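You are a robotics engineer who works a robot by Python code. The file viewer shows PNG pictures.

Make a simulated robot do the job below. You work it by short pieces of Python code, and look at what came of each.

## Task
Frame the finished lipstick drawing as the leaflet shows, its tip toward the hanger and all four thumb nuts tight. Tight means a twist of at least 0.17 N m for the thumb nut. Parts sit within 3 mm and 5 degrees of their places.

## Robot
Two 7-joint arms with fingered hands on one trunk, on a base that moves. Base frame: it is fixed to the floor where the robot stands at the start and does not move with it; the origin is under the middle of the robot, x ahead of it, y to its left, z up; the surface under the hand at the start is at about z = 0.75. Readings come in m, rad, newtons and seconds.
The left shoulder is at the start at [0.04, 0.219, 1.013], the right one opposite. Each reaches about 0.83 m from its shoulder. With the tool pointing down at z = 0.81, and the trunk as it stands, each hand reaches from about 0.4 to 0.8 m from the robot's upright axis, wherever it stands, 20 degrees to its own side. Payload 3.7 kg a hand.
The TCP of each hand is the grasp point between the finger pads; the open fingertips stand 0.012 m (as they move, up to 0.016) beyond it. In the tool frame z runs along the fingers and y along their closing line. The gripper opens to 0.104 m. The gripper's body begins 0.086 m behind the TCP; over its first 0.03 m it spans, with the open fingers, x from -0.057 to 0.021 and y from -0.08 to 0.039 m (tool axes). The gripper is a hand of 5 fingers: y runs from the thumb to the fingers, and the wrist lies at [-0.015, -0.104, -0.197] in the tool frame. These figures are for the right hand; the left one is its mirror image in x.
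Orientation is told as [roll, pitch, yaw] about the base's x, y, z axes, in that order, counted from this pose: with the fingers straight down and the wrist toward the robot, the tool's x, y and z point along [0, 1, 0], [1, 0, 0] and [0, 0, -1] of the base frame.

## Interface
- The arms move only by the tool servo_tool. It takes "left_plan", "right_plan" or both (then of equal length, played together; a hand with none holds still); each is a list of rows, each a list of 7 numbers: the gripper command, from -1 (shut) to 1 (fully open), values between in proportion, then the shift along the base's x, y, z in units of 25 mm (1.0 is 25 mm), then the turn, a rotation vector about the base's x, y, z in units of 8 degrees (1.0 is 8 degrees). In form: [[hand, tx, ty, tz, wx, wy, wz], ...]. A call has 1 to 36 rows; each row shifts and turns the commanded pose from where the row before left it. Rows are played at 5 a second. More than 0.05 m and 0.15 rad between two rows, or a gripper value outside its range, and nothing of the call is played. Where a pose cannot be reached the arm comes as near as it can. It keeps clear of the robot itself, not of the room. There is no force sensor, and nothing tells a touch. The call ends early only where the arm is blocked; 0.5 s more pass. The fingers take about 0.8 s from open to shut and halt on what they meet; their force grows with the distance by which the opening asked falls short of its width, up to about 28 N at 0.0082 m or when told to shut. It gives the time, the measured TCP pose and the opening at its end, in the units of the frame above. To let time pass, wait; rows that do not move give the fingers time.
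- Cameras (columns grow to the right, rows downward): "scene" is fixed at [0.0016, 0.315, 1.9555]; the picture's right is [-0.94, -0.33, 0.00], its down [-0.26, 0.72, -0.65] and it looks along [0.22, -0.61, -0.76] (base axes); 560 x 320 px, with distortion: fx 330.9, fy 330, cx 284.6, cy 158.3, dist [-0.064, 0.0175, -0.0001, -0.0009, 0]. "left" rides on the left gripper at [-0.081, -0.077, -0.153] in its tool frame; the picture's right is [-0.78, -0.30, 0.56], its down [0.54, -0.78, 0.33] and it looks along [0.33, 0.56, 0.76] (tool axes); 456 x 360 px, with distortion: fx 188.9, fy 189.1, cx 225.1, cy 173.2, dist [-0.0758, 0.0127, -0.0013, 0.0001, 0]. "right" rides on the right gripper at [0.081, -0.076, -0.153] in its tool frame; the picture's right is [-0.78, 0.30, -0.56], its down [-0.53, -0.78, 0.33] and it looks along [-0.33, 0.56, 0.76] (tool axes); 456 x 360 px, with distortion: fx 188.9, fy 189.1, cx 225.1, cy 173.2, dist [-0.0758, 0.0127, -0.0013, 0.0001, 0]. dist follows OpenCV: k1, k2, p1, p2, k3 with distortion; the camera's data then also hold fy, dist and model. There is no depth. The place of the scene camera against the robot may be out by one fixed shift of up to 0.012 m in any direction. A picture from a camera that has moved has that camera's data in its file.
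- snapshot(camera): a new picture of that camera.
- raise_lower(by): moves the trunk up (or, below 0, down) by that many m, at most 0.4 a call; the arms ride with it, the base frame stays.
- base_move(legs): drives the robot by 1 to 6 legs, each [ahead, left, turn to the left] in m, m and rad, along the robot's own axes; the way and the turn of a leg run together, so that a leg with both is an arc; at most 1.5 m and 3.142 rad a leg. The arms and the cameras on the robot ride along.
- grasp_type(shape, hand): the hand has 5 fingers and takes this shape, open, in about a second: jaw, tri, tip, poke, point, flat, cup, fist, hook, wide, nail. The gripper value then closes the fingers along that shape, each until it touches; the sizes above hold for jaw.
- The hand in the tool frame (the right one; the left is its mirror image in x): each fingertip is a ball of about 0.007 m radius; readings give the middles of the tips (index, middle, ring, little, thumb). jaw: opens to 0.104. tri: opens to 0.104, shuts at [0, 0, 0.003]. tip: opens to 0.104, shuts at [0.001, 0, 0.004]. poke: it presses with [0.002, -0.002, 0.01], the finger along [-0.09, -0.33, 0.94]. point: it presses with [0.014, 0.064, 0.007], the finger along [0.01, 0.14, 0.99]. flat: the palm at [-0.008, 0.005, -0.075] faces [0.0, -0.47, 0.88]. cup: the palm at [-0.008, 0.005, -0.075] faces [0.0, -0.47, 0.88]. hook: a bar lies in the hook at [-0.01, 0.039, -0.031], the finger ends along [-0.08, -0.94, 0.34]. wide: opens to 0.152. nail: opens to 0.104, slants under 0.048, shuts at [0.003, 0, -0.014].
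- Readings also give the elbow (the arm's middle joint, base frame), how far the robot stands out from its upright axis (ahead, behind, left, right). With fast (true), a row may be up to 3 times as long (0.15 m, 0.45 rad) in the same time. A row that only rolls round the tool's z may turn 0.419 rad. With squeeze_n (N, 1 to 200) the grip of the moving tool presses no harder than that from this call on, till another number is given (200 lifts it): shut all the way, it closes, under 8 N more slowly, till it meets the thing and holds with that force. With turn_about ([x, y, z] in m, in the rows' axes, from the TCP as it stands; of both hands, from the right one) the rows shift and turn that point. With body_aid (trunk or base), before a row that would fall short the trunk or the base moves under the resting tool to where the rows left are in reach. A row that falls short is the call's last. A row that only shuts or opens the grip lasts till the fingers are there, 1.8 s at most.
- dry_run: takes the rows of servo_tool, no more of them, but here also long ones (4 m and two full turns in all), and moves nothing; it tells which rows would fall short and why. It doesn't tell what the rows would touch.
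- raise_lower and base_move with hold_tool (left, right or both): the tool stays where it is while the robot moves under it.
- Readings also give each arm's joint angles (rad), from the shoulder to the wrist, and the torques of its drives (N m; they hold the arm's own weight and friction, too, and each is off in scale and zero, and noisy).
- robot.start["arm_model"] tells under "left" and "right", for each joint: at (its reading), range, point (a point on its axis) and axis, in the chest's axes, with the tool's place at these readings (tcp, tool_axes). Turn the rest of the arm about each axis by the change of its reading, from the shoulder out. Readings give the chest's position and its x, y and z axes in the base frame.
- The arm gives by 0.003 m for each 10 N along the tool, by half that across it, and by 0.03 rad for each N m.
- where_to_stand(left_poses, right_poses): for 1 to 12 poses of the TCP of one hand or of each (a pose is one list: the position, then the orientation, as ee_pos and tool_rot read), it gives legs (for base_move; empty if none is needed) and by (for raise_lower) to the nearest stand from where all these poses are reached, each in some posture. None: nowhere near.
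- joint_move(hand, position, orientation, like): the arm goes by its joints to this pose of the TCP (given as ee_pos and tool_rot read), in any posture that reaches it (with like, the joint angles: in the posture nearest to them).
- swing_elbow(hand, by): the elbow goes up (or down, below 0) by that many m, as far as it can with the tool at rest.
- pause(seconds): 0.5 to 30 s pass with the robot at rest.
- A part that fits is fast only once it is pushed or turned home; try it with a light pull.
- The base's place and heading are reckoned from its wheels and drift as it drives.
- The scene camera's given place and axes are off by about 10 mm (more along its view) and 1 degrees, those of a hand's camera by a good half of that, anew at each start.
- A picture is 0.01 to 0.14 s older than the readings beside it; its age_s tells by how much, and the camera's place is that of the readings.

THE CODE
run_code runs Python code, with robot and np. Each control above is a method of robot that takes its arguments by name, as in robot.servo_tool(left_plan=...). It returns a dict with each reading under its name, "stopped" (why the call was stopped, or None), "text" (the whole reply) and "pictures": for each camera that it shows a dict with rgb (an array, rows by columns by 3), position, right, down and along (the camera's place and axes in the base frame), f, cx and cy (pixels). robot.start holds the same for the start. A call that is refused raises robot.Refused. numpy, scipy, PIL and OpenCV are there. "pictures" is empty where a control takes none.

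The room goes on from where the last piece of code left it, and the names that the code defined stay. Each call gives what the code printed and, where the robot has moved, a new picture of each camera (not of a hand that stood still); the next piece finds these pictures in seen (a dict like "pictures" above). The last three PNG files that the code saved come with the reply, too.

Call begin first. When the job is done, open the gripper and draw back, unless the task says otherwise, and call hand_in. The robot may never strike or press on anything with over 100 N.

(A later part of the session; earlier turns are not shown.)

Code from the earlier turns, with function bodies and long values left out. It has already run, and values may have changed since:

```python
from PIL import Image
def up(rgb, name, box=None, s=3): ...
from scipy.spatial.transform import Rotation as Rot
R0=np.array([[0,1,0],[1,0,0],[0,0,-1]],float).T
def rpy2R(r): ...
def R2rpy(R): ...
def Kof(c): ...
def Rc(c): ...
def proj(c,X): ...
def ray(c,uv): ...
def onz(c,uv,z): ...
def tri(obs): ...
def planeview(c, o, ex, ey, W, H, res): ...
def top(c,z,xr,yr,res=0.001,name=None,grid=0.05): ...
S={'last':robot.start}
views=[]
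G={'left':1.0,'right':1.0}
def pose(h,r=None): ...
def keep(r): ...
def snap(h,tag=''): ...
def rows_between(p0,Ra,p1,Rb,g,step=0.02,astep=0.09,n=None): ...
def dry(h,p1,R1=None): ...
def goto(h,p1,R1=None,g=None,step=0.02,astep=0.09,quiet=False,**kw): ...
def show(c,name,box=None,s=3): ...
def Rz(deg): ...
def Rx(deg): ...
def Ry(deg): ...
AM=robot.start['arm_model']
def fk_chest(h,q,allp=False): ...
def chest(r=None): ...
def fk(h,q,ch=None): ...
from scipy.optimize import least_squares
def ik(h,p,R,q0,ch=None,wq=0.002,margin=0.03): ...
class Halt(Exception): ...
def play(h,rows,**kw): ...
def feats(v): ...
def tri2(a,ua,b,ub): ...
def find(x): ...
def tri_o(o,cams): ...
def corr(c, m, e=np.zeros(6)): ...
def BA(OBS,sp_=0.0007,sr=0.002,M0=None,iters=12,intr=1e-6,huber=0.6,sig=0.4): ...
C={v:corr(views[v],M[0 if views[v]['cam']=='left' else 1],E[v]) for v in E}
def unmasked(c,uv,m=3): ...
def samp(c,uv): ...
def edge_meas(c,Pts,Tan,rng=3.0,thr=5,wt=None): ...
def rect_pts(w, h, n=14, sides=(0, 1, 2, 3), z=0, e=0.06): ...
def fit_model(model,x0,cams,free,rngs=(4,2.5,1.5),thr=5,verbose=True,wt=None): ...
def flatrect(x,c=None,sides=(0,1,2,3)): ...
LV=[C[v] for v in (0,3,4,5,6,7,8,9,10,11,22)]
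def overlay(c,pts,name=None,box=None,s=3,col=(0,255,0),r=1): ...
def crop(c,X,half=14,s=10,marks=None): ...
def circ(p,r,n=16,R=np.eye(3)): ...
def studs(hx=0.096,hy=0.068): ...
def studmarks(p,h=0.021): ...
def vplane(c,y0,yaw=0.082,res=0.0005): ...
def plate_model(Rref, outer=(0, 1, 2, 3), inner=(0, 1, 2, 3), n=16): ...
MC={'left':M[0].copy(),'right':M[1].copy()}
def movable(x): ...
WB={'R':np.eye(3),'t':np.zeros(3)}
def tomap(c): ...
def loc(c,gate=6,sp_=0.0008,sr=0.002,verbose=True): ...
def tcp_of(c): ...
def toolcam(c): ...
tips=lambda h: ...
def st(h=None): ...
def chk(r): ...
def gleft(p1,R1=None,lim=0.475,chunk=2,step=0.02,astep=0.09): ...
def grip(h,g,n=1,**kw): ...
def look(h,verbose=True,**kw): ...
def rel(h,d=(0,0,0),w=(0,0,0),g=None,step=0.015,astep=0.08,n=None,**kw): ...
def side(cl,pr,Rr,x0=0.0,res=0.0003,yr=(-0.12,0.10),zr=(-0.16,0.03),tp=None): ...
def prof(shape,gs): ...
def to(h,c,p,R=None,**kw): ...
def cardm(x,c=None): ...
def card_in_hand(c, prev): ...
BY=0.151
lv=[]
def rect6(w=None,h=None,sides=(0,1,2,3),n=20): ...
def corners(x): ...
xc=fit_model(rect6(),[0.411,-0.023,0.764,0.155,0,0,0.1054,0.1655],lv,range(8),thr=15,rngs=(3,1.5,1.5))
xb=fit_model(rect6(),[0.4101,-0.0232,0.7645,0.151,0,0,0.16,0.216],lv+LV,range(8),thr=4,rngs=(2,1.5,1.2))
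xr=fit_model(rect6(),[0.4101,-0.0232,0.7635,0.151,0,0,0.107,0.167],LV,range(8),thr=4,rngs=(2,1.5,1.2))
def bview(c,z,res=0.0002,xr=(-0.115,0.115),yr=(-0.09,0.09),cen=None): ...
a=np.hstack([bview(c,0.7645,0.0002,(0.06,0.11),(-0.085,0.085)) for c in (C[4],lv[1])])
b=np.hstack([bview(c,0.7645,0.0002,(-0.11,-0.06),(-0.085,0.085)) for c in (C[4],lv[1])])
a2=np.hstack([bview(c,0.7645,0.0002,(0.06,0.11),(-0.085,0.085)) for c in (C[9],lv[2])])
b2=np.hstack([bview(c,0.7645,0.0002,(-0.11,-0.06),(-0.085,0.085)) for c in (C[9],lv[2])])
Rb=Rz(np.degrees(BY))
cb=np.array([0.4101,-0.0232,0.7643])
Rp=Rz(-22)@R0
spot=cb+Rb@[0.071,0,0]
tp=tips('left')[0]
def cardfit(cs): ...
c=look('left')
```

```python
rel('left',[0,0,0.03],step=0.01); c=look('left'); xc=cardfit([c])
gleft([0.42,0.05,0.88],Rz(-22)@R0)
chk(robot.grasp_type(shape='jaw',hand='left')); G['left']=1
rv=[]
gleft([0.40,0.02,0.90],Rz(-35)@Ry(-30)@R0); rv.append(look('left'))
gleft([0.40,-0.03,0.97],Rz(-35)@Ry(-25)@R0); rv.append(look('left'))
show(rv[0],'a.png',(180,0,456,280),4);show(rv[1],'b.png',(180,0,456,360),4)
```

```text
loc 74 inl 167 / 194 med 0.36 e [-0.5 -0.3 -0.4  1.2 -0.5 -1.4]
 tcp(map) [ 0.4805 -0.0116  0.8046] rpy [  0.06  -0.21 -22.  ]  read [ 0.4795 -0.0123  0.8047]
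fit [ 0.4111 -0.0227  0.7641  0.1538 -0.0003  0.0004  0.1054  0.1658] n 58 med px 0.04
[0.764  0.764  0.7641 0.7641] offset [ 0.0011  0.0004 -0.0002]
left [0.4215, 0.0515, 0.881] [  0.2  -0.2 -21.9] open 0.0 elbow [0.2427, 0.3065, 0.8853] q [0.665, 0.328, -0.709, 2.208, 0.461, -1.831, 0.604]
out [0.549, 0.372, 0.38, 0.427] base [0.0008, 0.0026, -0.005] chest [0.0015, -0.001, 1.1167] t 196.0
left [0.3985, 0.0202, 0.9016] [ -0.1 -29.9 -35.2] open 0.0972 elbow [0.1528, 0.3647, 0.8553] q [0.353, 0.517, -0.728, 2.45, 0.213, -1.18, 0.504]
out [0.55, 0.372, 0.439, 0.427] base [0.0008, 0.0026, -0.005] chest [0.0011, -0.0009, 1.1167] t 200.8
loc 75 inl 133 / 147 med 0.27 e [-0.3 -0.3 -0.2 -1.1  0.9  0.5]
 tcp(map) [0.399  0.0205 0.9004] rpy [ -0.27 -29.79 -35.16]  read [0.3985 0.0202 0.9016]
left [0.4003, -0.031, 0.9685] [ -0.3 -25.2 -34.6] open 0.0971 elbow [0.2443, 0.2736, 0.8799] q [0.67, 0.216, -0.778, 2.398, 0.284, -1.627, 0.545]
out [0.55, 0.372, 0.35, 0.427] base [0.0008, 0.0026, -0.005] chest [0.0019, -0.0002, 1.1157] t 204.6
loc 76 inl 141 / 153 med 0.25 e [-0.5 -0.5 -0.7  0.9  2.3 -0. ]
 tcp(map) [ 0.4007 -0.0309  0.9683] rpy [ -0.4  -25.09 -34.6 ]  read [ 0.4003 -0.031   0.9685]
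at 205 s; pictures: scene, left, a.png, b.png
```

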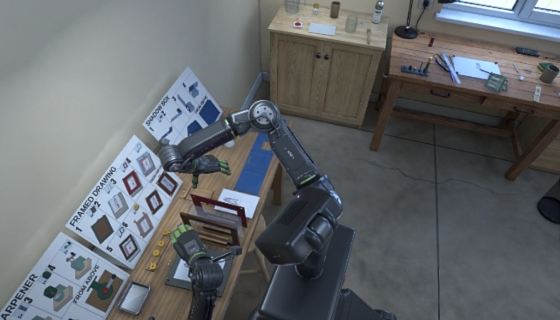

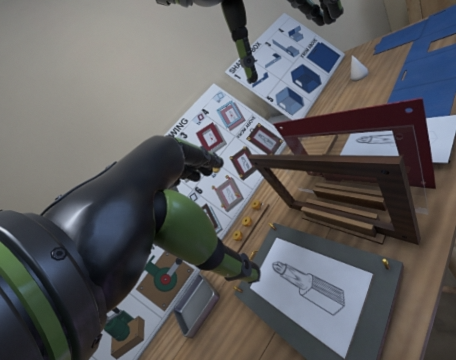

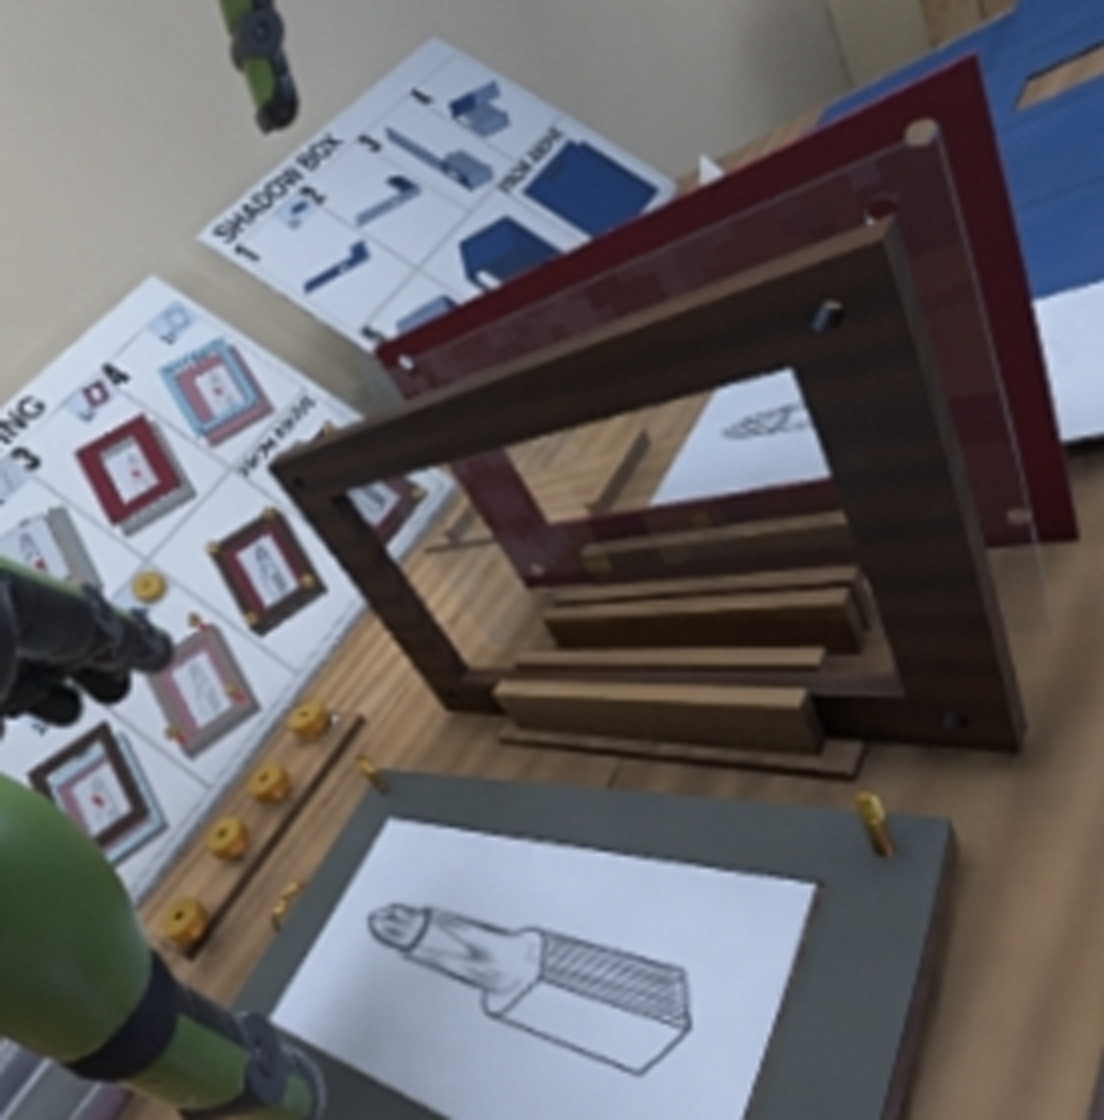

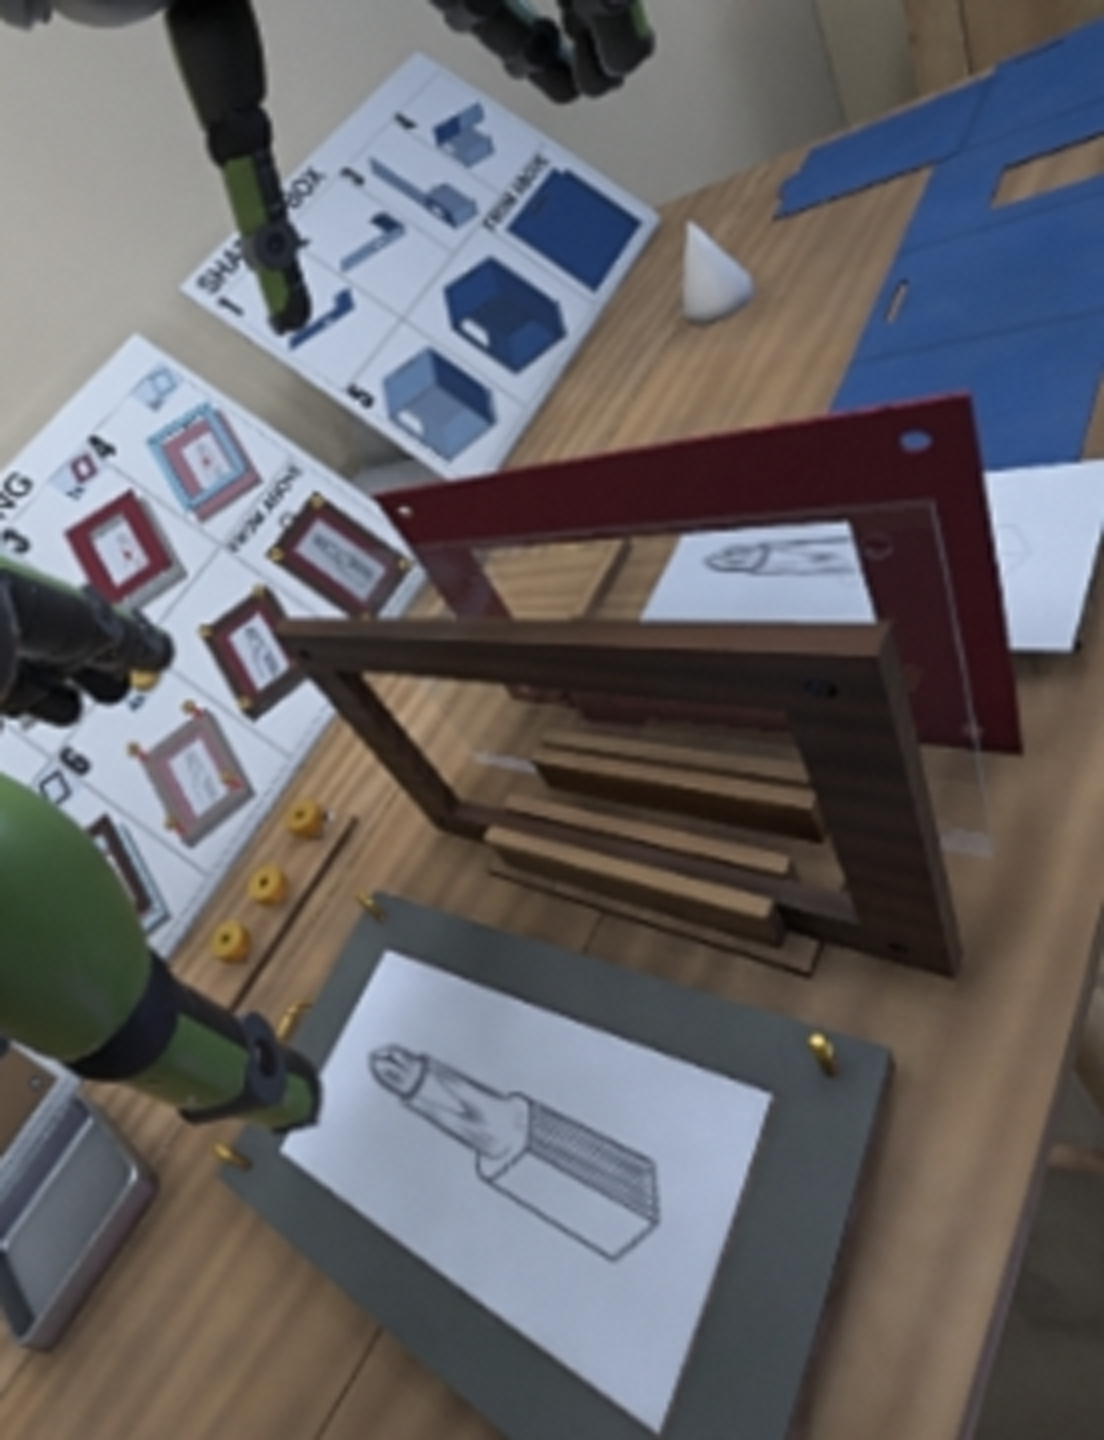

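```python
def P75(u,v): return (C[75],np.array([180+(u+.5)/4-.5,(v+.5)/4-.5]))
def P76(u,v): return (C[76],np.array([180+(u+.5)/4-.5,(v+.5)/4-.5]))
def P9(u,v): return (C[9],np.array([200+(u+.5)/5-.5,(v+.5)/5-.5]))
def P3(i,u,v): return (C[i],np.array([(u+.5)/3-.5,(v+.5)/3-.5]))
T={'mat nt':[P75(975,55),P76(971,396),P3(21,657,172)],'mat nb':[P75(1078,540),P76(1023,753)],'mat ft':[P75(376,345),P76(374,493),P9(147,381),P3(21,413,602),P3(7,1082,291)],
'mat hnt':[P75(921,132),P76(915,440),P9(727,58)],'mat hft':[P75(405,361),P76(404,511),P9(187,391),P3(7,1125,309),P3(14,297,30)],'mat hnb':[P75(1017,515),P76(970,730)],'mat hfb':[P75(537,569),P9(352,621),P3(7,1189,519),P3(4,1313,86),P3(70,979,123)],
'pane nt':[P75(938,133),P76(935,502),P9(780,40)],'pane nb':[P75(1046,628),P76(993,854)],'pane ft':[P76(405,545),P3(19,372,874),P3(21,497,635)],
'fr nt':[P75(885,232),P76(881,657),P9(849,102)],'fr nt r':[P75(892,218),P76(891,624),P9(842,88)],'fr nb':[P75(1020,752),P76(953,977),P9(939,620)],'fr ft':[P75(269,464),P76(277,633),P9(95,521),P3(7,996,457)],'fr fb':[P75(447,711),P76(443,830),P9(331,795),P3(4,1091,250)]}
Rk=Rz(4.7)
for k,o in T.items():
    x,r=tri(o); print(k,x,'rack',Rk.T@x,np.abs(r).max())
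```

```text
mat nt [ 0.318  -0.2406  0.9143] rack [ 0.2972 -0.2659  0.9143] 0.8
mat nb [ 0.3182 -0.2448  0.7543] rack [ 0.297  -0.27    0.7543] 0.0
mat ft [ 0.5311 -0.2237  0.9151] rack [ 0.511  -0.2664  0.9151] 1.0
mat hnt [ 0.3305 -0.2399  0.9025] rack [ 0.3097 -0.2662  0.9025] 0.2
mat hft [ 0.5204 -0.2252  0.9023] rack [ 0.5002 -0.2671  0.9023] 0.6
mat hnb [ 0.3303 -0.2396  0.771 ] rack [ 0.3095 -0.2658  0.771 ] 0.2
mat hfb [ 0.5211 -0.228   0.7675] rack [ 0.5006 -0.2699  0.7675] 0.3
pane nt [ 0.317  -0.206   0.9112] rack [ 0.299  -0.2313  0.9112] 1.8
pane nb [ 0.314  -0.1971  0.7605] rack [ 0.2968 -0.2222  0.7605] 0.8
pane ft [ 0.5369 -0.1983  0.8894] rack [ 0.5188 -0.2416  0.8894] 13.5
fr nt [ 0.3102 -0.1516  0.9146] rack [ 0.2968 -0.1765  0.9146] 1.7
fr nt r [ 0.3113 -0.161   0.9139] rack [ 0.297  -0.1859  0.9139] 0.8
fr nb [ 0.3108 -0.1524  0.7544] rack [ 0.2973 -0.1774  0.7544] 0.3
fr ft [ 0.5236 -0.1346  0.9143] rack [ 0.5108 -0.1771  0.9143] 1.5
fr fb [ 0.5239 -0.1345  0.7553] rack [ 0.5111 -0.1769  0.7553] 0.9
at 205 s; pictures: none, as the robot has not moved
```

```python
sc=snap('scene')
top(sc,0.0,(-1.6,0.6),(-1.5,0.7),0.0025,'a.png',grid=0.25)
ims=[top(C[v],0.0,(-1.6,0.6),(-0.8,0.8),0.003,grid=0.25) for v in (21,33,65)]
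Image.fromarray(np.hstack(ims)).save('b.png')
Rhs=Rk@np.array([[0,0,1],[0,-1,0],[1,0,0]],float).T   # handshake: x up, y right, z ahead
Rfl=Rb@np.array([[0,-1,0],[0,0,-1],[1,0,0]],float).T  # thumb on top
print(np.linalg.det(Rhs),np.linalg.det(Rfl))
cp,cR=chest()
for off in ([-0.22,-0.08,0],[-0.27,-0.08,-0.05]):
    ch=(cp+off,cR); q=np.array([1.0,0.5,-0.5,1.7,-1.0,1.0,0.0]); print(off)
    for nm,p,R in (('pre',Rk@[0.25,-0.268,0.849],Rhs),('grasp',Rk@[0.305,-0.268,0.849],Rhs),('lift',Rk@[0.305,-0.268,1.04],Rhs),('roll',Rk@[0.305,-0.2,1.04],Rx(45)@Rhs),('flat',[0.312,-0.05,1.02],Rfl),('down',[0.312,-0.05,0.79],Ry(8)@Rfl)):
        q,e=ik('right',np.array(p),R,q,ch); print(nm,q,'%.4f'%e,fk('right',q,ch)[2][[3,5]].ravel())
```

```text
0.9999999999999999 1.0000000000000002
[-0.22, -0.08, 0]
pre [ 1.5328  0.1453 -2.5356  1.8263 -2.7478  1.9771  1.1308] 0.0432 [ 0.1348 -0.3336  1.0878  0.0956 -0.1632  0.852 ]
grasp [ 1.4942  0.1082 -2.5356  1.6796 -2.779   1.9771  1.0864] 0.0022 [ 0.1346 -0.3218  1.0756  0.1223 -0.1545  0.8347]
lift [ 2.0042  0.2373 -2.3887  2.0727 -2.5796  1.9771  0.8969] 0.0000 [ 0.1091 -0.3602  1.2338  0.1208 -0.1542  1.025 ]
roll [ 1.8826  0.293  -1.9729  2.0332 -2.4269  1.8336  1.2811] 0.0000 [ 0.1167 -0.3729  1.2035  0.1152 -0.1016  1.0915]
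flat [ 1.6823  0.2461 -1.6528  1.9493 -2.4189  1.4947  1.6267] 0.0000 [ 0.1309 -0.3568  1.1493  0.1147 -0.0648  1.1244]
down [ 1.2941  0.1878 -1.9057  1.689  -2.7409  1.2406  1.7519] 0.0000 [ 0.1215 -0.3396  1.0238  0.1312 -0.0649  0.9208]
[-0.27, -0.08, -0.05]
pre [ 1.6566  0.1318 -2.5356  1.8373 -2.7001  1.9771  1.0876] 0.0078 [ 0.0864 -0.3293  1.0769  0.071  -0.1593  0.8381]
grasp [ 1.6456  0.1043 -2.5356  1.6453 -2.7136  1.8408  1.0146] 0.0000 [ 0.0872 -0.3206  1.0734  0.1208 -0.1542  0.834 ]
lift [ 2.1127  0.2538 -2.3699  1.9273 -2.5506  1.7902  0.7497] 0.0000 [ 0.0437 -0.365   1.2141  0.1208 -0.1542  1.0249]
roll [ 2.0023  0.2898 -1.9769  1.8561 -2.3419  1.6669  1.1363] 0.0000 [ 0.0544 -0.3719  1.1883  0.1152 -0.1016  1.0915]
flat [ 1.8138  0.2406 -1.6552  1.7578 -2.2674  1.3521  1.49  ] 0.0000 [ 0.0742 -0.3551  1.1398  0.1147 -0.0648  1.1244]
down [ 1.428   0.1842 -1.8703  1.6001 -2.5695  1.1526  1.6404] 0.0000 [ 0.0815 -0.3382  1.0155  0.1312 -0.0648  0.9208]
at 207 s; pictures: a.png, b.png
```

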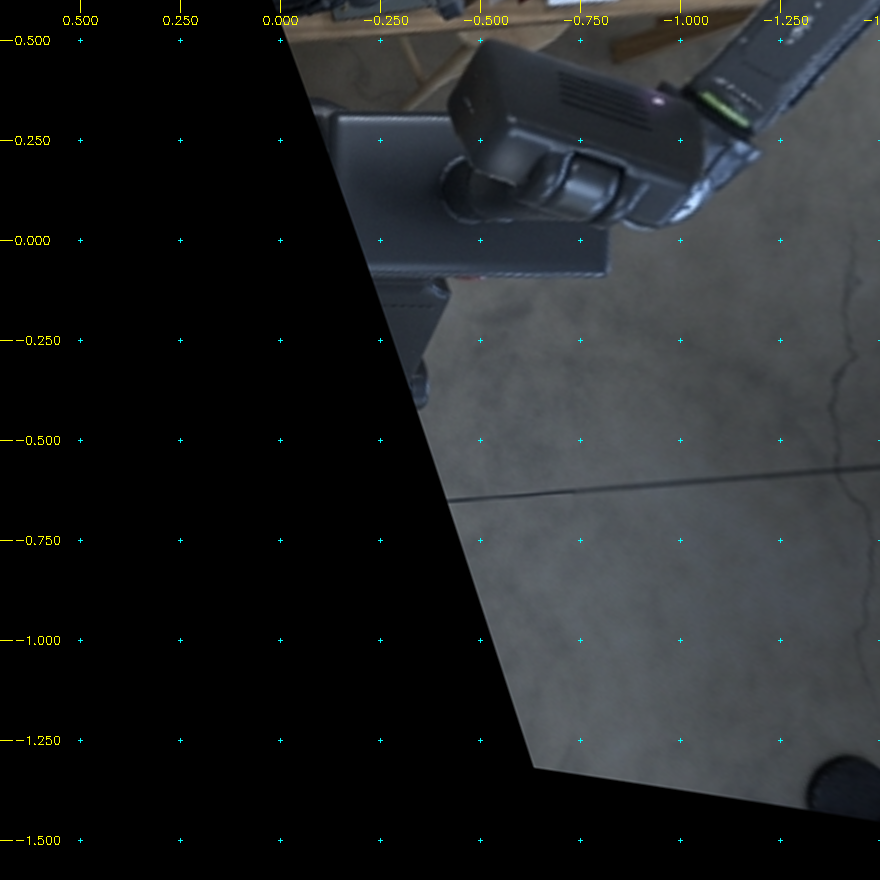

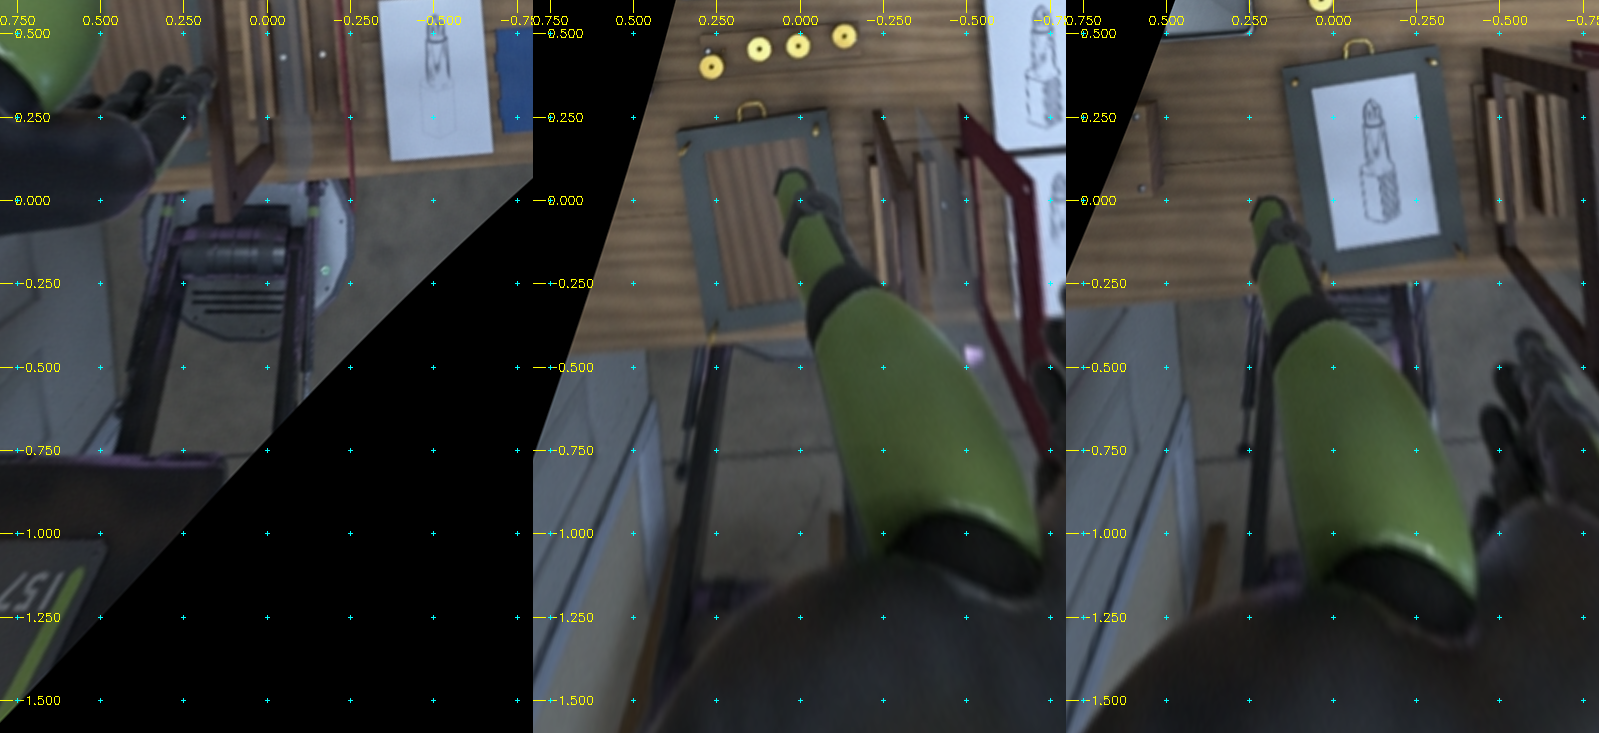

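```python
def margin(h,q):
    rg=np.array(AM[h]['range']); return np.min(np.minimum(q-rg[:,0],rg[:,1]-q))
path=(('pre',Rk@[0.25,-0.268,0.849],Rhs),('grasp',Rk@[0.305,-0.268,0.849],Rhs),('lift',Rk@[0.305,-0.268,1.04],Rhs),('roll',Rk@[0.305,-0.2,1.04],Rk@Rx(45)@Rk.T@Rhs),('flat',[0.312,-0.05,1.02],Rfl),('down',[0.312,-0.05,0.79],Ry(8)@Rfl))
for off in ([-0.25,-0.04,0],[-0.25,-0.04,-0.1]):
    ch=(cp+off,cR)
    for q in ([0.0,0.2,0,1.6,0,0.9,0],[0.0,0.2,0,1.6,1.5,0.9,-1.5],[0.0,0.2,0,1.6,-1.5,0.9,1.5],[0.0,0.2,0,1.6,1.5,-0.9,-1.5],[0.0,0.2,0,1.6,-1.5,-0.9,1.5]):
        print(off,q); out=[]
        for nm,p,R in path:
            q,e=ik('right',np.array(p),R,q,ch); out.append('   %s %s %.4f m %.2f el %s'%(nm,np.round(q,2),e,margin('right',q),np.round(fk('right',q,ch)[2][3],2)))
        print('\n'.join(out))
```

```text
[-0.25, -0.04, 0] [0.0, 0.2, 0, 1.6, 0, 0.9, 0]
   pre [-0.13 -0.37 -0.01  1.82  1.4   0.5  -0.23] 0.0001 m 0.03 el [-0.23 -0.14  0.82]
   grasp [ 0.06 -0.36  0.02  1.63  1.4   0.53 -0.22] 0.0000 m 0.04 el [-0.17 -0.15  0.82]
   lift [ 0.29 -0.35 -0.12  2.02  2.06  0.88 -1.1 ] 0.0001 m 0.05 el [-0.1  -0.15  0.84]
   roll [ 0.49 -0.37 -0.28  2.01  2.31  1.52 -0.61] 0.0000 m 0.03 el [-0.05 -0.14  0.87]
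   flat [ 0.58 -0.37 -0.41  1.94  2.79  1.7   0.14] 0.0000 m 0.03 el [-0.03 -0.14  0.88]
   down [ 0.23 -0.24 -0.41  1.68  2.83  1.21  0.25] 0.0000 m 0.03 el [-0.12 -0.17  0.82]
[-0.25, -0.04, 0] [0.0, 0.2, 0, 1.6, 1.5, 0.9, -1.5]
   pre [-0.09 -0.1  -0.25  1.82  1.64  0.8  -0.26] 0.0000 m 0.31 el [-0.22 -0.22  0.8 ]
   grasp [ 0.08 -0.12 -0.22  1.63  1.64  0.79 -0.24] 0.0000 m 0.29 el [-0.16 -0.22  0.8 ]
   lift [ 0.33 -0.15 -0.26  2.02  2.11  1.07 -0.97] 0.0000 m 0.26 el [-0.09 -0.21  0.83]
   roll [ 0.49 -0.37 -0.28  2.01  2.31  1.52 -0.61] 0.0000 m 0.03 el [-0.05 -0.14  0.87]
   flat [ 0.58 -0.37 -0.41  1.94  2.79  1.7   0.14] 0.0000 m 0.03 el [-0.03 -0.14  0.88]
   down [ 0.23 -0.24 -0.41  1.68  2.83  1.21  0.25] 0.0000 m 0.03 el [-0.12 -0.17  0.82]
[-0.25, -0.04, 0] [0.0, 0.2, 0, 1.6, -1.5, 0.9, 1.5]
   pre [-0.13 -0.37 -0.01  1.82 -1.74 -0.5   2.91] 0.0001 m 0.03 el [-0.23 -0.14  0.82]
   grasp [ 0.06 -0.36  0.02  1.63 -1.74 -0.53  2.92] 0.0000 m 0.04 el [-0.17 -0.15  0.82]
   lift [ 0.29 -0.35 -0.12  2.02 -1.08 -0.88  2.04] 0.0001 m 0.05 el [-0.1  -0.15  0.84]
   roll [ 0.49 -0.37 -0.28  2.01 -0.83 -1.51  2.53] 0.0000 m 0.03 el [-0.05 -0.14  0.87]
   flat [ 0.52 -0.37 -0.24  2.04 -0.24 -1.66  2.97] 0.0582 m 0.03 el [-0.05 -0.14  0.87]
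   down [ 0.15 -0.37 -0.16  1.74 -0.21 -1.13  2.97] 0.0412 m 0.03 el [-0.15 -0.14  0.83]
[-0.25, -0.04, 0] [0.0, 0.2, 0, 1.6, 1.5, -0.9, -1.5]
   pre [-0.13 -0.37 -0.01  1.82  1.4   0.5  -0.23] 0.0001 m 0.03 el [-0.23 -0.14  0.82]
   grasp [ 0.06 -0.36  0.02  1.63  1.4   0.53 -0.22] 0.0000 m 0.04 el [-0.17 -0.15  0.82]
   lift [ 0.29 -0.35 -0.12  2.02  2.06  0.88 -1.1 ] 0.0001 m 0.05 el [-0.1  -0.15  0.84]
   roll [ 0.49 -0.37 -0.28  2.01  2.31  1.52 -0.61] 0.0000 m 0.03 el [-0.05 -0.14  0.87]
   flat [ 0.58 -0.37 -0.41  1.94  2.79  1.7   0.14] 0.0000 m 0.03 el [-0.03 -0.14  0.88]
   down [ 0.23 -0.24 -0.41  1.68  2.83  1.21  0.25] 0.0000 m 0.03 el [-0.12 -0.17  0.82]
[-0.25, -0.04, 0] [0.0, 0.2, 0, 1.6, -1.5, -0.9, 1.5]
   pre [-0.08 -0.08 -0.26  1.82 -1.49 -0.82  2.89] 0.0000 m 0.11 el [-0.22 -0.23  0.8 ]
   grasp [ 0.09 -0.1  -0.24  1.63 -1.48 -0.81  2.91] 0.0000 m 0.10 el [-0.16 -0.22  0.8 ]
   lift [ 0.34 -0.13 -0.27  2.02 -1.03 -1.09  2.18] 0.0000 m 0.27 el [-0.09 -0.21  0.83]
   roll [ 0.49 -0.37 -0.28  2.01 -0.83 -1.52  2.53] 0.0000 m 0.03 el [-0.05 -0.14  0.87]
   flat [ 0.52 -0.37 -0.24  2.04 -0.24 -1.66  2.97] 0.0582 m 0.03 el [-0.05 -0.14  0.87]
   down [ 0.15 -0.37 -0.16  1.74 -0.21 -1.13  2.97] 0.0412 m 0.03 el [-0.15 -0.14  0.83]
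[-0.25, -0.04, -0.1] [0.0, 0.2, 0, 1.6, 0, 0.9, 0]
   pre [-0.   -0.13 -0.27  2.07  1.91  0.89 -0.71] 0.0001 m 0.27 el [-0.19 -0.21  0.7 ]
   grasp [ 0.16 -0.15 -0.23  1.88  1.92  0.88 -0.68] 0.0000 m 0.25 el [-0.14 -0.21  0.71]
   lift [ 0.58 -0.24 -0.21  2.07  2.2   1.23 -1.26] 0.0000 m 0.16 el [-0.02 -0.18  0.77]
   roll [ 0.82 -0.37 -0.26  1.97  2.34  1.77 -0.71] 0.0000 m 0.03 el [ 0.02 -0.14  0.83]
   flat [ 0.88 -0.37 -0.41  1.89  2.83  1.93  0.2 ] 0.0144 m 0.03 el [ 0.03 -0.14  0.84]
   down [ 0.37 -0.31 -0.4   1.83  2.83  1.51  0.19] 0.0000 m 0.03 el [-0.08 -0.15  0.74]
[-0.25, -0.04, -0.1] [0.0, 0.2, 0, 1.6, 1.5, 0.9, -1.5]
   pre [-0.03 -0.24 -0.2   2.07  1.89  0.78 -0.76] 0.0000 m 0.16 el [-0.2  -0.18  0.71]
   grasp [ 0.14 -0.25 -0.15  1.88  1.88  0.78 -0.72] 0.0000 m 0.16 el [-0.15 -0.18  0.72]
   lift [ 0.57 -0.33 -0.15  2.07  2.17  1.15 -1.32] 0.0000 m 0.07 el [-0.03 -0.15  0.77]
   roll [ 0.82 -0.37 -0.26  1.97  2.34  1.77 -0.71] 0.0000 m 0.03 el [ 0.02 -0.14  0.83]
   flat [ 0.88 -0.37 -0.41  1.89  2.83  1.93  0.2 ] 0.0144 m 0.03 el [ 0.03 -0.14  0.84]
   down [ 0.37 -0.31 -0.4   1.83  2.83  1.51  0.19] 0.0000 m 0.03 el [-0.08 -0.15  0.74]
[-0.25, -0.04, -0.1] [0.0, 0.2, 0, 1.6, -1.5, 0.9, 1.5]
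   pre [-0.05 -0.37 -0.11  2.07 -1.27 -0.64  2.31] 0.0000 m 0.03 el [-0.2  -0.14  0.72]
   grasp [ 0.13 -0.37 -0.06  1.88 -1.3  -0.65  2.36] 0.0000 m 0.04 el [-0.15 -0.14  0.73]
   lift [ 0.56 -0.37 -0.13  2.07 -0.98 -1.11  1.79] 0.0000 m 0.03 el [-0.04 -0.14  0.78]
   roll [ 0.82 -0.37 -0.26  1.97 -0.8  -1.77  2.44] 0.0000 m 0.03 el [ 0.02 -0.14  0.83]
   flat [ 0.84 -0.37 -0.19  1.98 -0.22 -1.93  2.97] 0.0690 m 0.03 el [ 0.02 -0.14  0.84]
   down [ 0.29 -0.37 -0.2   1.91 -0.22 -1.45  2.97] 0.0512 m 0.03 el [-0.11 -0.14  0.74]
[-0.25, -0.04, -0.1] [0.0, 0.2, 0, 1.6, 1.5, -0.9, -1.5]
   pre [-0.05 -0.37 -0.11  2.07  1.87  0.64 -0.83] 0.0000 m 0.03 el [-0.2  -0.14  0.72]
   grasp [ 0.13 -0.37 -0.06  1.88  1.84  0.65 -0.78] 0.0000 m 0.04 el [-0.15 -0.14  0.73]
   lift [ 0.56 -0.37 -0.13  2.07  2.16  1.11 -1.35] 0.0000 m 0.03 el [-0.04 -0.14  0.78]
   roll [ 0.82 -0.37 -0.26  1.97  2.34  1.77 -0.71] 0.0000 m 0.03 el [ 0.02 -0.14  0.83]
   flat [ 0.88 -0.37 -0.41  1.89  2.83  1.93  0.2 ] 0.0144 m 0.03 el [ 0.03 -0.14  0.84]
   down [ 0.37 -0.31 -0.4   1.83  2.83  1.51  0.19] 0.0000 m 0.03 el [-0.08 -0.15  0.74]
[-0.25, -0.04, -0.1] [0.0, 0.2, 0, 1.6, -1.5, -0.9, 1.5]
   pre [-0.03 -0.25 -0.19  2.07 -1.25 -0.77  2.37] 0.0000 m 0.15 el [-0.2  -0.18  0.71]
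   grasp [ 0.14 -0.26 -0.14  1.88 -1.26 -0.76  2.41] 0.0000 m 0.14 el [-0.15 -0.17  0.72]
   lift [ 0.57 -0.34 -0.15  2.07 -0.98 -1.14  1.81] 0.0000 m 0.06 el [-0.03 -0.15  0.78]
   roll [ 0.82 -0.37 -0.26  1.97 -0.8  -1.77  2.44] 0.0000 m 0.03 el [ 0.02 -0.14  0.83]
   flat [ 0.84 -0.37 -0.19  1.98 -0.22 -1.93  2.97] 0.0690 m 0.03 el [ 0.02 -0.14  0.84]
   down [ 0.29 -0.37 -0.2   1.91 -0.22 -1.45  2.97] 0.0512 m 0.03 el [-0.11 -0.14  0.74]
at 207 s; pictures: none, as the robot has not moved
```

```python
def wrap(a): return (a+np.pi)%(2*np.pi)-np.pi
def ik_el(h,p,R,ez,ch,q0):
    def f(q):
        pp,RR,pts=fk(h,q,ch)
        return np.r_[pp-p,0.3*Rot.from_matrix(RR@R.T).as_rotvec(),pts[3,2]-ez]
    s=least_squares(f,q0,max_nfev=60); q=wrap(s.x)
    if q[5]<0: q=wrap(q+np.array([0,0,0,0,np.pi,0,np.pi])); q[5]*=-1
    qb=wrap(q+np.array([0,0,0,0,np.pi,0,np.pi])); qb[5]*=-1
    return q,qb,np.linalg.norm(s.fun)
Rrv=Rk@Rx(180)@Rk.T@Rhs
ch=(cp+[-0.25,-0.03,0],cR)
for nm,p,R in (('grasp',Rk@[0.305,-0.268,0.849],Rhs),('lift',Rk@[0.305,-0.268,1.04],Rhs),('rgrasp',Rk@[0.305,-0.268,0.82],Rrv),('rlift',Rk@[0.305,-0.268,1.01],Rrv),('rroll',Rk@[0.305,-0.2,1.02],Rk@Rx(-45)@Rk.T@Rrv),('flat',[0.312,-0.05,1.02],Rfl),('down',[0.312,-0.05,0.79],Ry(8)@Rfl)):
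    print(nm)
    for ez in (0.85,0.92,1.0,1.08,1.15):
        q,qb,e=ik_el('right',np.array(p),R,ez,ch,np.array([0.8,0.6,-1.0,1.7,2.5,1.0,0.5]))
        if e<0.002: print('  ',ez,np.round(q,2),'mA %.2f'%margin('right',q),np.round(qb[4:],2),'mB %.2f'%margin('right',qb),np.round(fk('right',q,ch)[2][3],2))
```

```text
grasp
   0.85 [ 0.41  0.43 -0.91  1.64  2.15  1.41 -0.  ] mA 0.60 [-0.99 -1.41  3.14] mB -0.14 [-0.08 -0.37  0.85]
   0.92 [ 0.78  0.56 -1.46  1.64  2.48  1.69  0.26] mA 0.31 [-0.66 -1.69 -2.89] mB 0.12 [-0.01 -0.4   0.92]
   1.0 [ 1.18  0.5  -2.02  1.64  2.88  1.86  0.6 ] mA -0.02 [-0.26 -1.86 -2.54] mB 0.14 [ 0.05 -0.39  1.  ]
   1.08 [ 1.51  0.24 -2.55  1.64 -2.89  1.87  1.05] mA -0.03 [ 0.25 -1.87 -2.09] mB 0.01 [ 0.1  -0.31  1.08]
lift
   0.85 [ 0.49  0.25 -0.54  2.03  2.29  1.42 -0.71] mA 0.48 [-0.85 -1.42  2.44] mB 0.48 [-0.05 -0.32  0.85]
   0.92 [ 0.76  0.53 -0.91  2.03  2.51  1.7  -0.41] mA 0.31 [-0.63 -1.7   2.73] mB 0.27 [-0.01 -0.4   0.92]
   1.0 [ 1.09  0.67 -1.32  2.03  2.75  1.86 -0.11] mA 0.11 [-0.39 -1.86  3.03] mB -0.03 [ 0.02 -0.43  1.  ]
   1.08 [ 1.44  0.68 -1.74  2.03  3.01  1.94  0.19] mA -0.15 [-0.13 -1.94 -2.95] mB 0.05 [ 0.05 -0.43  1.08]
   1.15 [ 1.73  0.6  -2.08  2.03 -3.03  1.94  0.47] mA -0.17 [ 0.11 -1.94 -2.67] mB 0.07 [ 0.06 -0.41  1.15]
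rgrasp
   0.85 [ 0.15  0.56 -0.25  1.56 -1.01  0.52  0.01] mA 0.95 [ 2.13 -0.52 -3.13] mB -0.13 [-0.15 -0.41  0.85]
   0.92 [ 0.38  0.86 -0.79  1.56  0.13  0.34 -0.83] mA 0.95 [-3.01 -0.34  2.31] mB -0.15 [-0.12 -0.48  0.92]
   1.0 [ 0.92  0.99 -1.61  1.56  1.11  0.57 -1.52] mA 0.95 [-2.03 -0.57  1.62] mB 0.83 [-0.06 -0.5   1.  ]
   1.08 [ 1.48  0.8  -2.49  1.56  1.61  0.99 -1.65] mA 0.07 [-1.53 -0.99  1.49] mB 0.07 [ 0.02 -0.47  1.08]
rlift
   0.85 [ 0.33  0.42  0.07  1.95 -1.82  0.89  0.97] mA 0.57 [ 1.32 -0.89 -2.17] mB 0.57 [-0.1  -0.38  0.85]
   0.92 [ 0.38  0.82 -0.27  1.95 -1.63  0.46  1.08] mA 0.57 [ 1.51 -0.46 -2.06] mB 0.57 [-0.11 -0.48  0.92]
   1.0 [ 0.64  1.1  -0.72  1.95 -1.34  0.13  0.98] mA 0.57 [ 1.8  -0.13 -2.16] mB 0.57 [-0.1  -0.53  1.  ]
   1.08 [ 1.27  1.22 -1.52  1.95  1.42  0.18 -1.6 ] mA 0.57 [-1.72 -0.18  1.54] mB 0.57 [-0.09 -0.54  1.08]
   1.15 [ 1.89  1.14 -2.29  1.95  1.62  0.44 -1.64] mA 0.28 [-1.52 -0.44  1.5 ] mB 0.28 [-0.07 -0.53  1.15]
rroll
   0.92 [ 0.68  0.6  -0.44  2.1  -2.38  1.19  1.16] mA 0.41 [ 0.76 -1.19 -1.99] mB 0.41 [-0.03 -0.42  0.92]
   1.0 [ 0.95  0.86 -0.84  2.1  -2.35  0.94  1.45] mA 0.41 [ 0.79 -0.94 -1.7 ] mB 0.41 [-0.03 -0.48  1.  ]
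   1.08 [ 1.36  0.99 -1.36  2.1  -2.39  0.73  1.73] mA 0.41 [ 0.75 -0.73 -1.41] mB 0.41 [-0.02 -0.5   1.08]
   1.15 [ 1.78  0.98 -1.86  2.1  -2.52  0.57  2.05] mA 0.34 [ 0.62 -0.57 -1.09] mB 0.41 [-0.02 -0.5   1.15]
flat
   0.92 [ 0.86  0.08 -0.75  1.96 -3.03  1.78  0.69] mA -0.17 [ 0.11 -1.78 -2.45] mB 0.23 [ 0.04 -0.26  0.92]
   1.0 [ 1.15  0.31 -1.09  1.96 -2.74  1.67  1.07] mA 0.13 [ 0.41 -1.67 -2.07] mB 0.33 [ 0.08 -0.33  1.  ]
   1.08 [ 1.44  0.4  -1.4   1.96 -2.55  1.53  1.34] mA 0.32 [ 0.6  -1.53 -1.8 ] mB 0.48 [ 0.09 -0.35  1.08]
   1.15 [ 1.69  0.41 -1.67  1.96 -2.42  1.37  1.54] mA 0.44 [ 0.72 -1.37 -1.6 ] mB 0.55 [ 0.09 -0.36  1.15]
down
   0.85 [ 0.52  0.18 -0.89  1.7   3.13  1.3   0.8 ] mA -0.27 [-0.01 -1.3  -2.34] mB 0.58 [-0.04 -0.29  0.85]
   0.92 [ 0.86  0.35 -1.33  1.7  -2.95  1.26  1.21] mA -0.09 [ 0.19 -1.26 -1.93] mB 0.74 [ 0.02 -0.34  0.92]
   1.0 [ 1.19  0.36 -1.75  1.7  -2.79  1.17  1.55] mA 0.07 [ 0.35 -1.17 -1.59] mB 0.76 [ 0.07 -0.34  1.  ]
   1.08 [ 1.49  0.25 -2.13  1.7  -2.68  1.04  1.89] mA 0.19 [ 0.47 -1.04 -1.25] mB 0.43 [ 0.1  -0.31  1.08]
   1.15 [ 1.73  0.03 -2.47  1.7  -2.61  0.87  2.26] mA 0.09 [ 0.53 -0.87 -0.88] mB 0.09 [ 0.11 -0.25  1.15]
at 207 s; pictures: none, as the robot has not moved
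```

```python
gleft([0.52,0.10,1.0],Rz(-15)@Ry(-25)@R0)
r=chk(robot.base_move(legs=[[-0.25,-0.03,0]])); st()
cl=loc(snap('left'),gate=14,sp_=0.02,sr=0.03); cl=loc(views[-1],gate=14,sp_=0.02,sr=0.03)
show(cl,'a.png',None,2)
```

```text
left [0.5211, 0.1006, 1.0001] [  0.  -24.8 -15.1] open 0.0971 elbow [0.2574, 0.3273, 0.9132] q [0.761, 0.382, -0.49, 2.185, 0.361, -1.593, 0.506]
out [0.591, 0.371, 0.4, 0.427] base [0.0008, 0.0026, -0.005] chest [0.0015, -0.0006, 1.1162] t 213.9
left [0.2736, 0.0673, 0.9979] [  0.2 -24.6 -15.4] open 0.0971 elbow [0.0101, 0.2954, 0.9138] q [0.761, 0.38, -0.492, 2.183, 0.36, -1.592, 0.506]
right [0.2016, -0.2858, 1.0189] [  -0.3    0.3 -120.3] open 0.0992 elbow [0.0218, -0.378, 1.2853] q [2.234, 0.464, -2.246, 1.548, -1.115, 1.922, -0.265]
out [0.594, 0.37, 0.4, 0.426] base [-0.2472, -0.0304, -0.007] chest [-0.2472, -0.0307, 1.1156] t 216.1
loc 78 inl 200 / 226 med 0.29 e [ 0.2  0.9 -0.1 -2.2  3.2  5.7]
loc 78 inl 200 / 226 med 0.29 e [ 0.2  0.9 -0.1 -2.2  3.2  5.7]
at 216 s; pictures: scene, right, left, a.png
```

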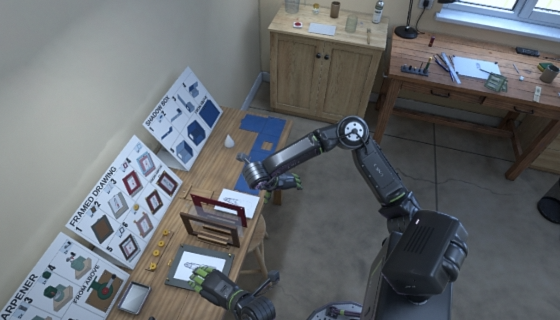

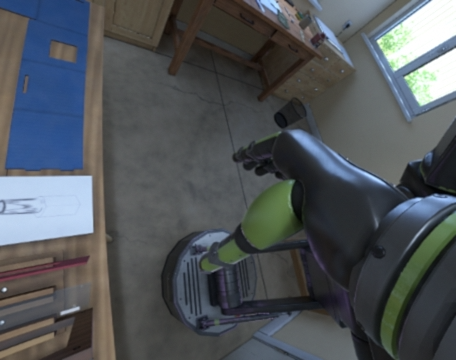

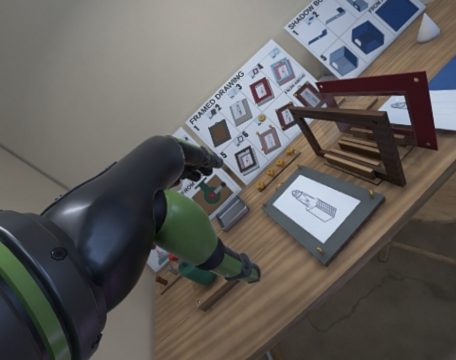

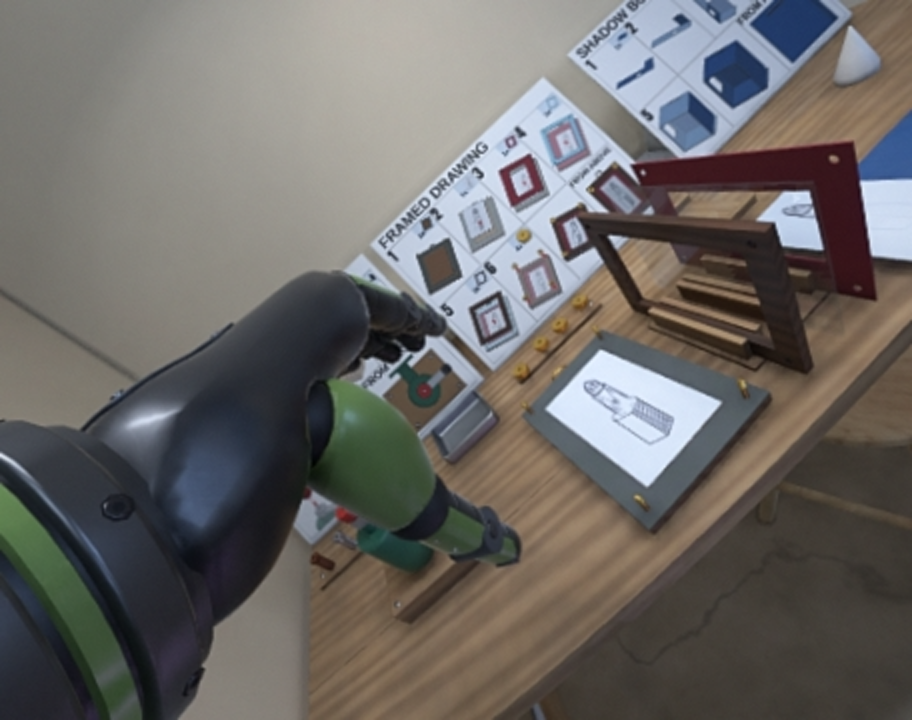

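```python
def gleft(p1,R1=None,lim=0.465,chunk=3,step=0.02,astep=0.09,quiet=False):
    p0,Ra=pose('left'); R1=Ra if R1 is None else WB['R'].T@R1; p1=WB['R'].T@(np.array(p1)-WB['t'])
    rows=rows_between(p0,Ra,p1,R1,G['left'],step,astep)
    for i in range(0,len(rows),chunk):
        r=play('left',rows[i:i+chunk])
        out=r['stands out'][2]+r['robot x, y, heading'][1]
        if out>lim:
            print('left stands out',out,'-> elbow down'); r=chk(robot.swing_elbow(hand='left',by=-0.05))
            if r['stands out'][2]+r['robot x, y, heading'][1]>lim: st('left'); raise Halt('wall')
    if not quiet: st('left')
reg=[cl]
for p,R in (([0.40,0.12,0.93],Rz(-15)@Ry(-10)@R0),([0.47,0.12,0.88],Rz(-15)@R0),([0.46,0.10,0.85],Rz(0)@R0)):
    t=dry('left',p,R); print(t.split('\n')[0]); assert t.startswith('every')
    gleft(p,R); reg.append(loc(snap('left'),gate=10,sp_=0.02,sr=0.03))
def setWB(reg):
    # solve yaw+translation from located cameras
    def f(x):
        R=Rot.from_euler('z',x[3]).as_matrix(); o=[]
        for c in reg:
            c0=corr(views[c['id']],MC[c['cam']])
            o+=list((R@c0['position']+x[:3]-c['position'])/0.0008)+list(Rot.from_matrix(R@Rc(c0).T@Rc(c)).as_rotvec()/0.002)
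        return np.array(o+[x[2]/0.0005])
    s=least_squares(f,np.zeros(4)); WB['R']=Rot.from_euler('z',s.x[3]).as_matrix(); WB['t']=s.x[:3]; print('WB',s.x,np.round(s.fun,1))
setWB(reg)
c=look('left'); overlay(c,np.vstack([rect6()(xb)[0],rect6()(xc)[0]]),'a.png',(200,60,456,360),4);
```

```text
every row is in reach
left [0.3975, 0.1213, 0.9324] [  0.1 -10.1 -15. ] open 0.0971 elbow [0.0428, 0.2845, 0.9527] q [0.942, 0.344, -0.487, 1.491, 0.538, -1.382, 0.225]
out [0.722, 0.371, 0.391, 0.427] base [-0.2475, -0.0305, -0.007] chest [-0.2482, -0.0295, 1.115] t 222.1
loc 79 inl 310 / 347 med 0.25 e [-1.4  2.2 -0.1 -1.3  1.4  3.4]
every row is in reach
left [0.4695, 0.1188, 0.88] [ -0.3   0.2 -15.1] open 0.0971 elbow [0.0879, 0.2253, 1.0209] q [1.201, 0.147, -0.536, 0.749, 0.579, -1.194, -0.009]
out [0.799, 0.371, 0.326, 0.427] base [-0.2475, -0.0305, -0.007] chest [-0.2502, -0.0311, 1.1156] t 226.4
loc 80 inl 314 / 341 med 0.19 e [-1.9  3.1 -0.8  0.2  0.3  4.3]
every row is in reach
left [0.4604, 0.0998, 0.8492] [ 0.2 -0.5  0. ] open 0.0971 elbow [0.0803, 0.2127, 0.9882] q [1.105, 0.112, -0.592, 0.869, 0.346, -1.218, 0.393]
out [0.787, 0.371, 0.316, 0.428] base [-0.2475, -0.0305, -0.007] chest [-0.25, -0.0315, 1.1156] t 228.9
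loc 81 inl 340 / 375 med 0.18 e [-1.   2.2 -0.2  0.4 -0.9  4.6]
WB [-0.0008  0.0007 -0.0002  0.0047] [-1.4  0.5 -0.1  1.1 -1.6 -0.5  0.3 -0.2 -0.1  0.7 -0.7  0.6  1.  -0.7  0.7 -0.1 -0.1  0.2  0.2  0.4  0.  -0.2  0.5  0.1 -0.3]
loc 82 inl 321 / 343 med 0.16 e [-0.1 -0.4  0.1  0.4 -0.3 -0.4]
 tcp(map) [0.4598 0.1026 0.8496] rpy [ 0.09 -0.32  0.2 ]  read [0.4591 0.1027 0.849 ]
at 230 s; pictures: scene, left, a.png
```

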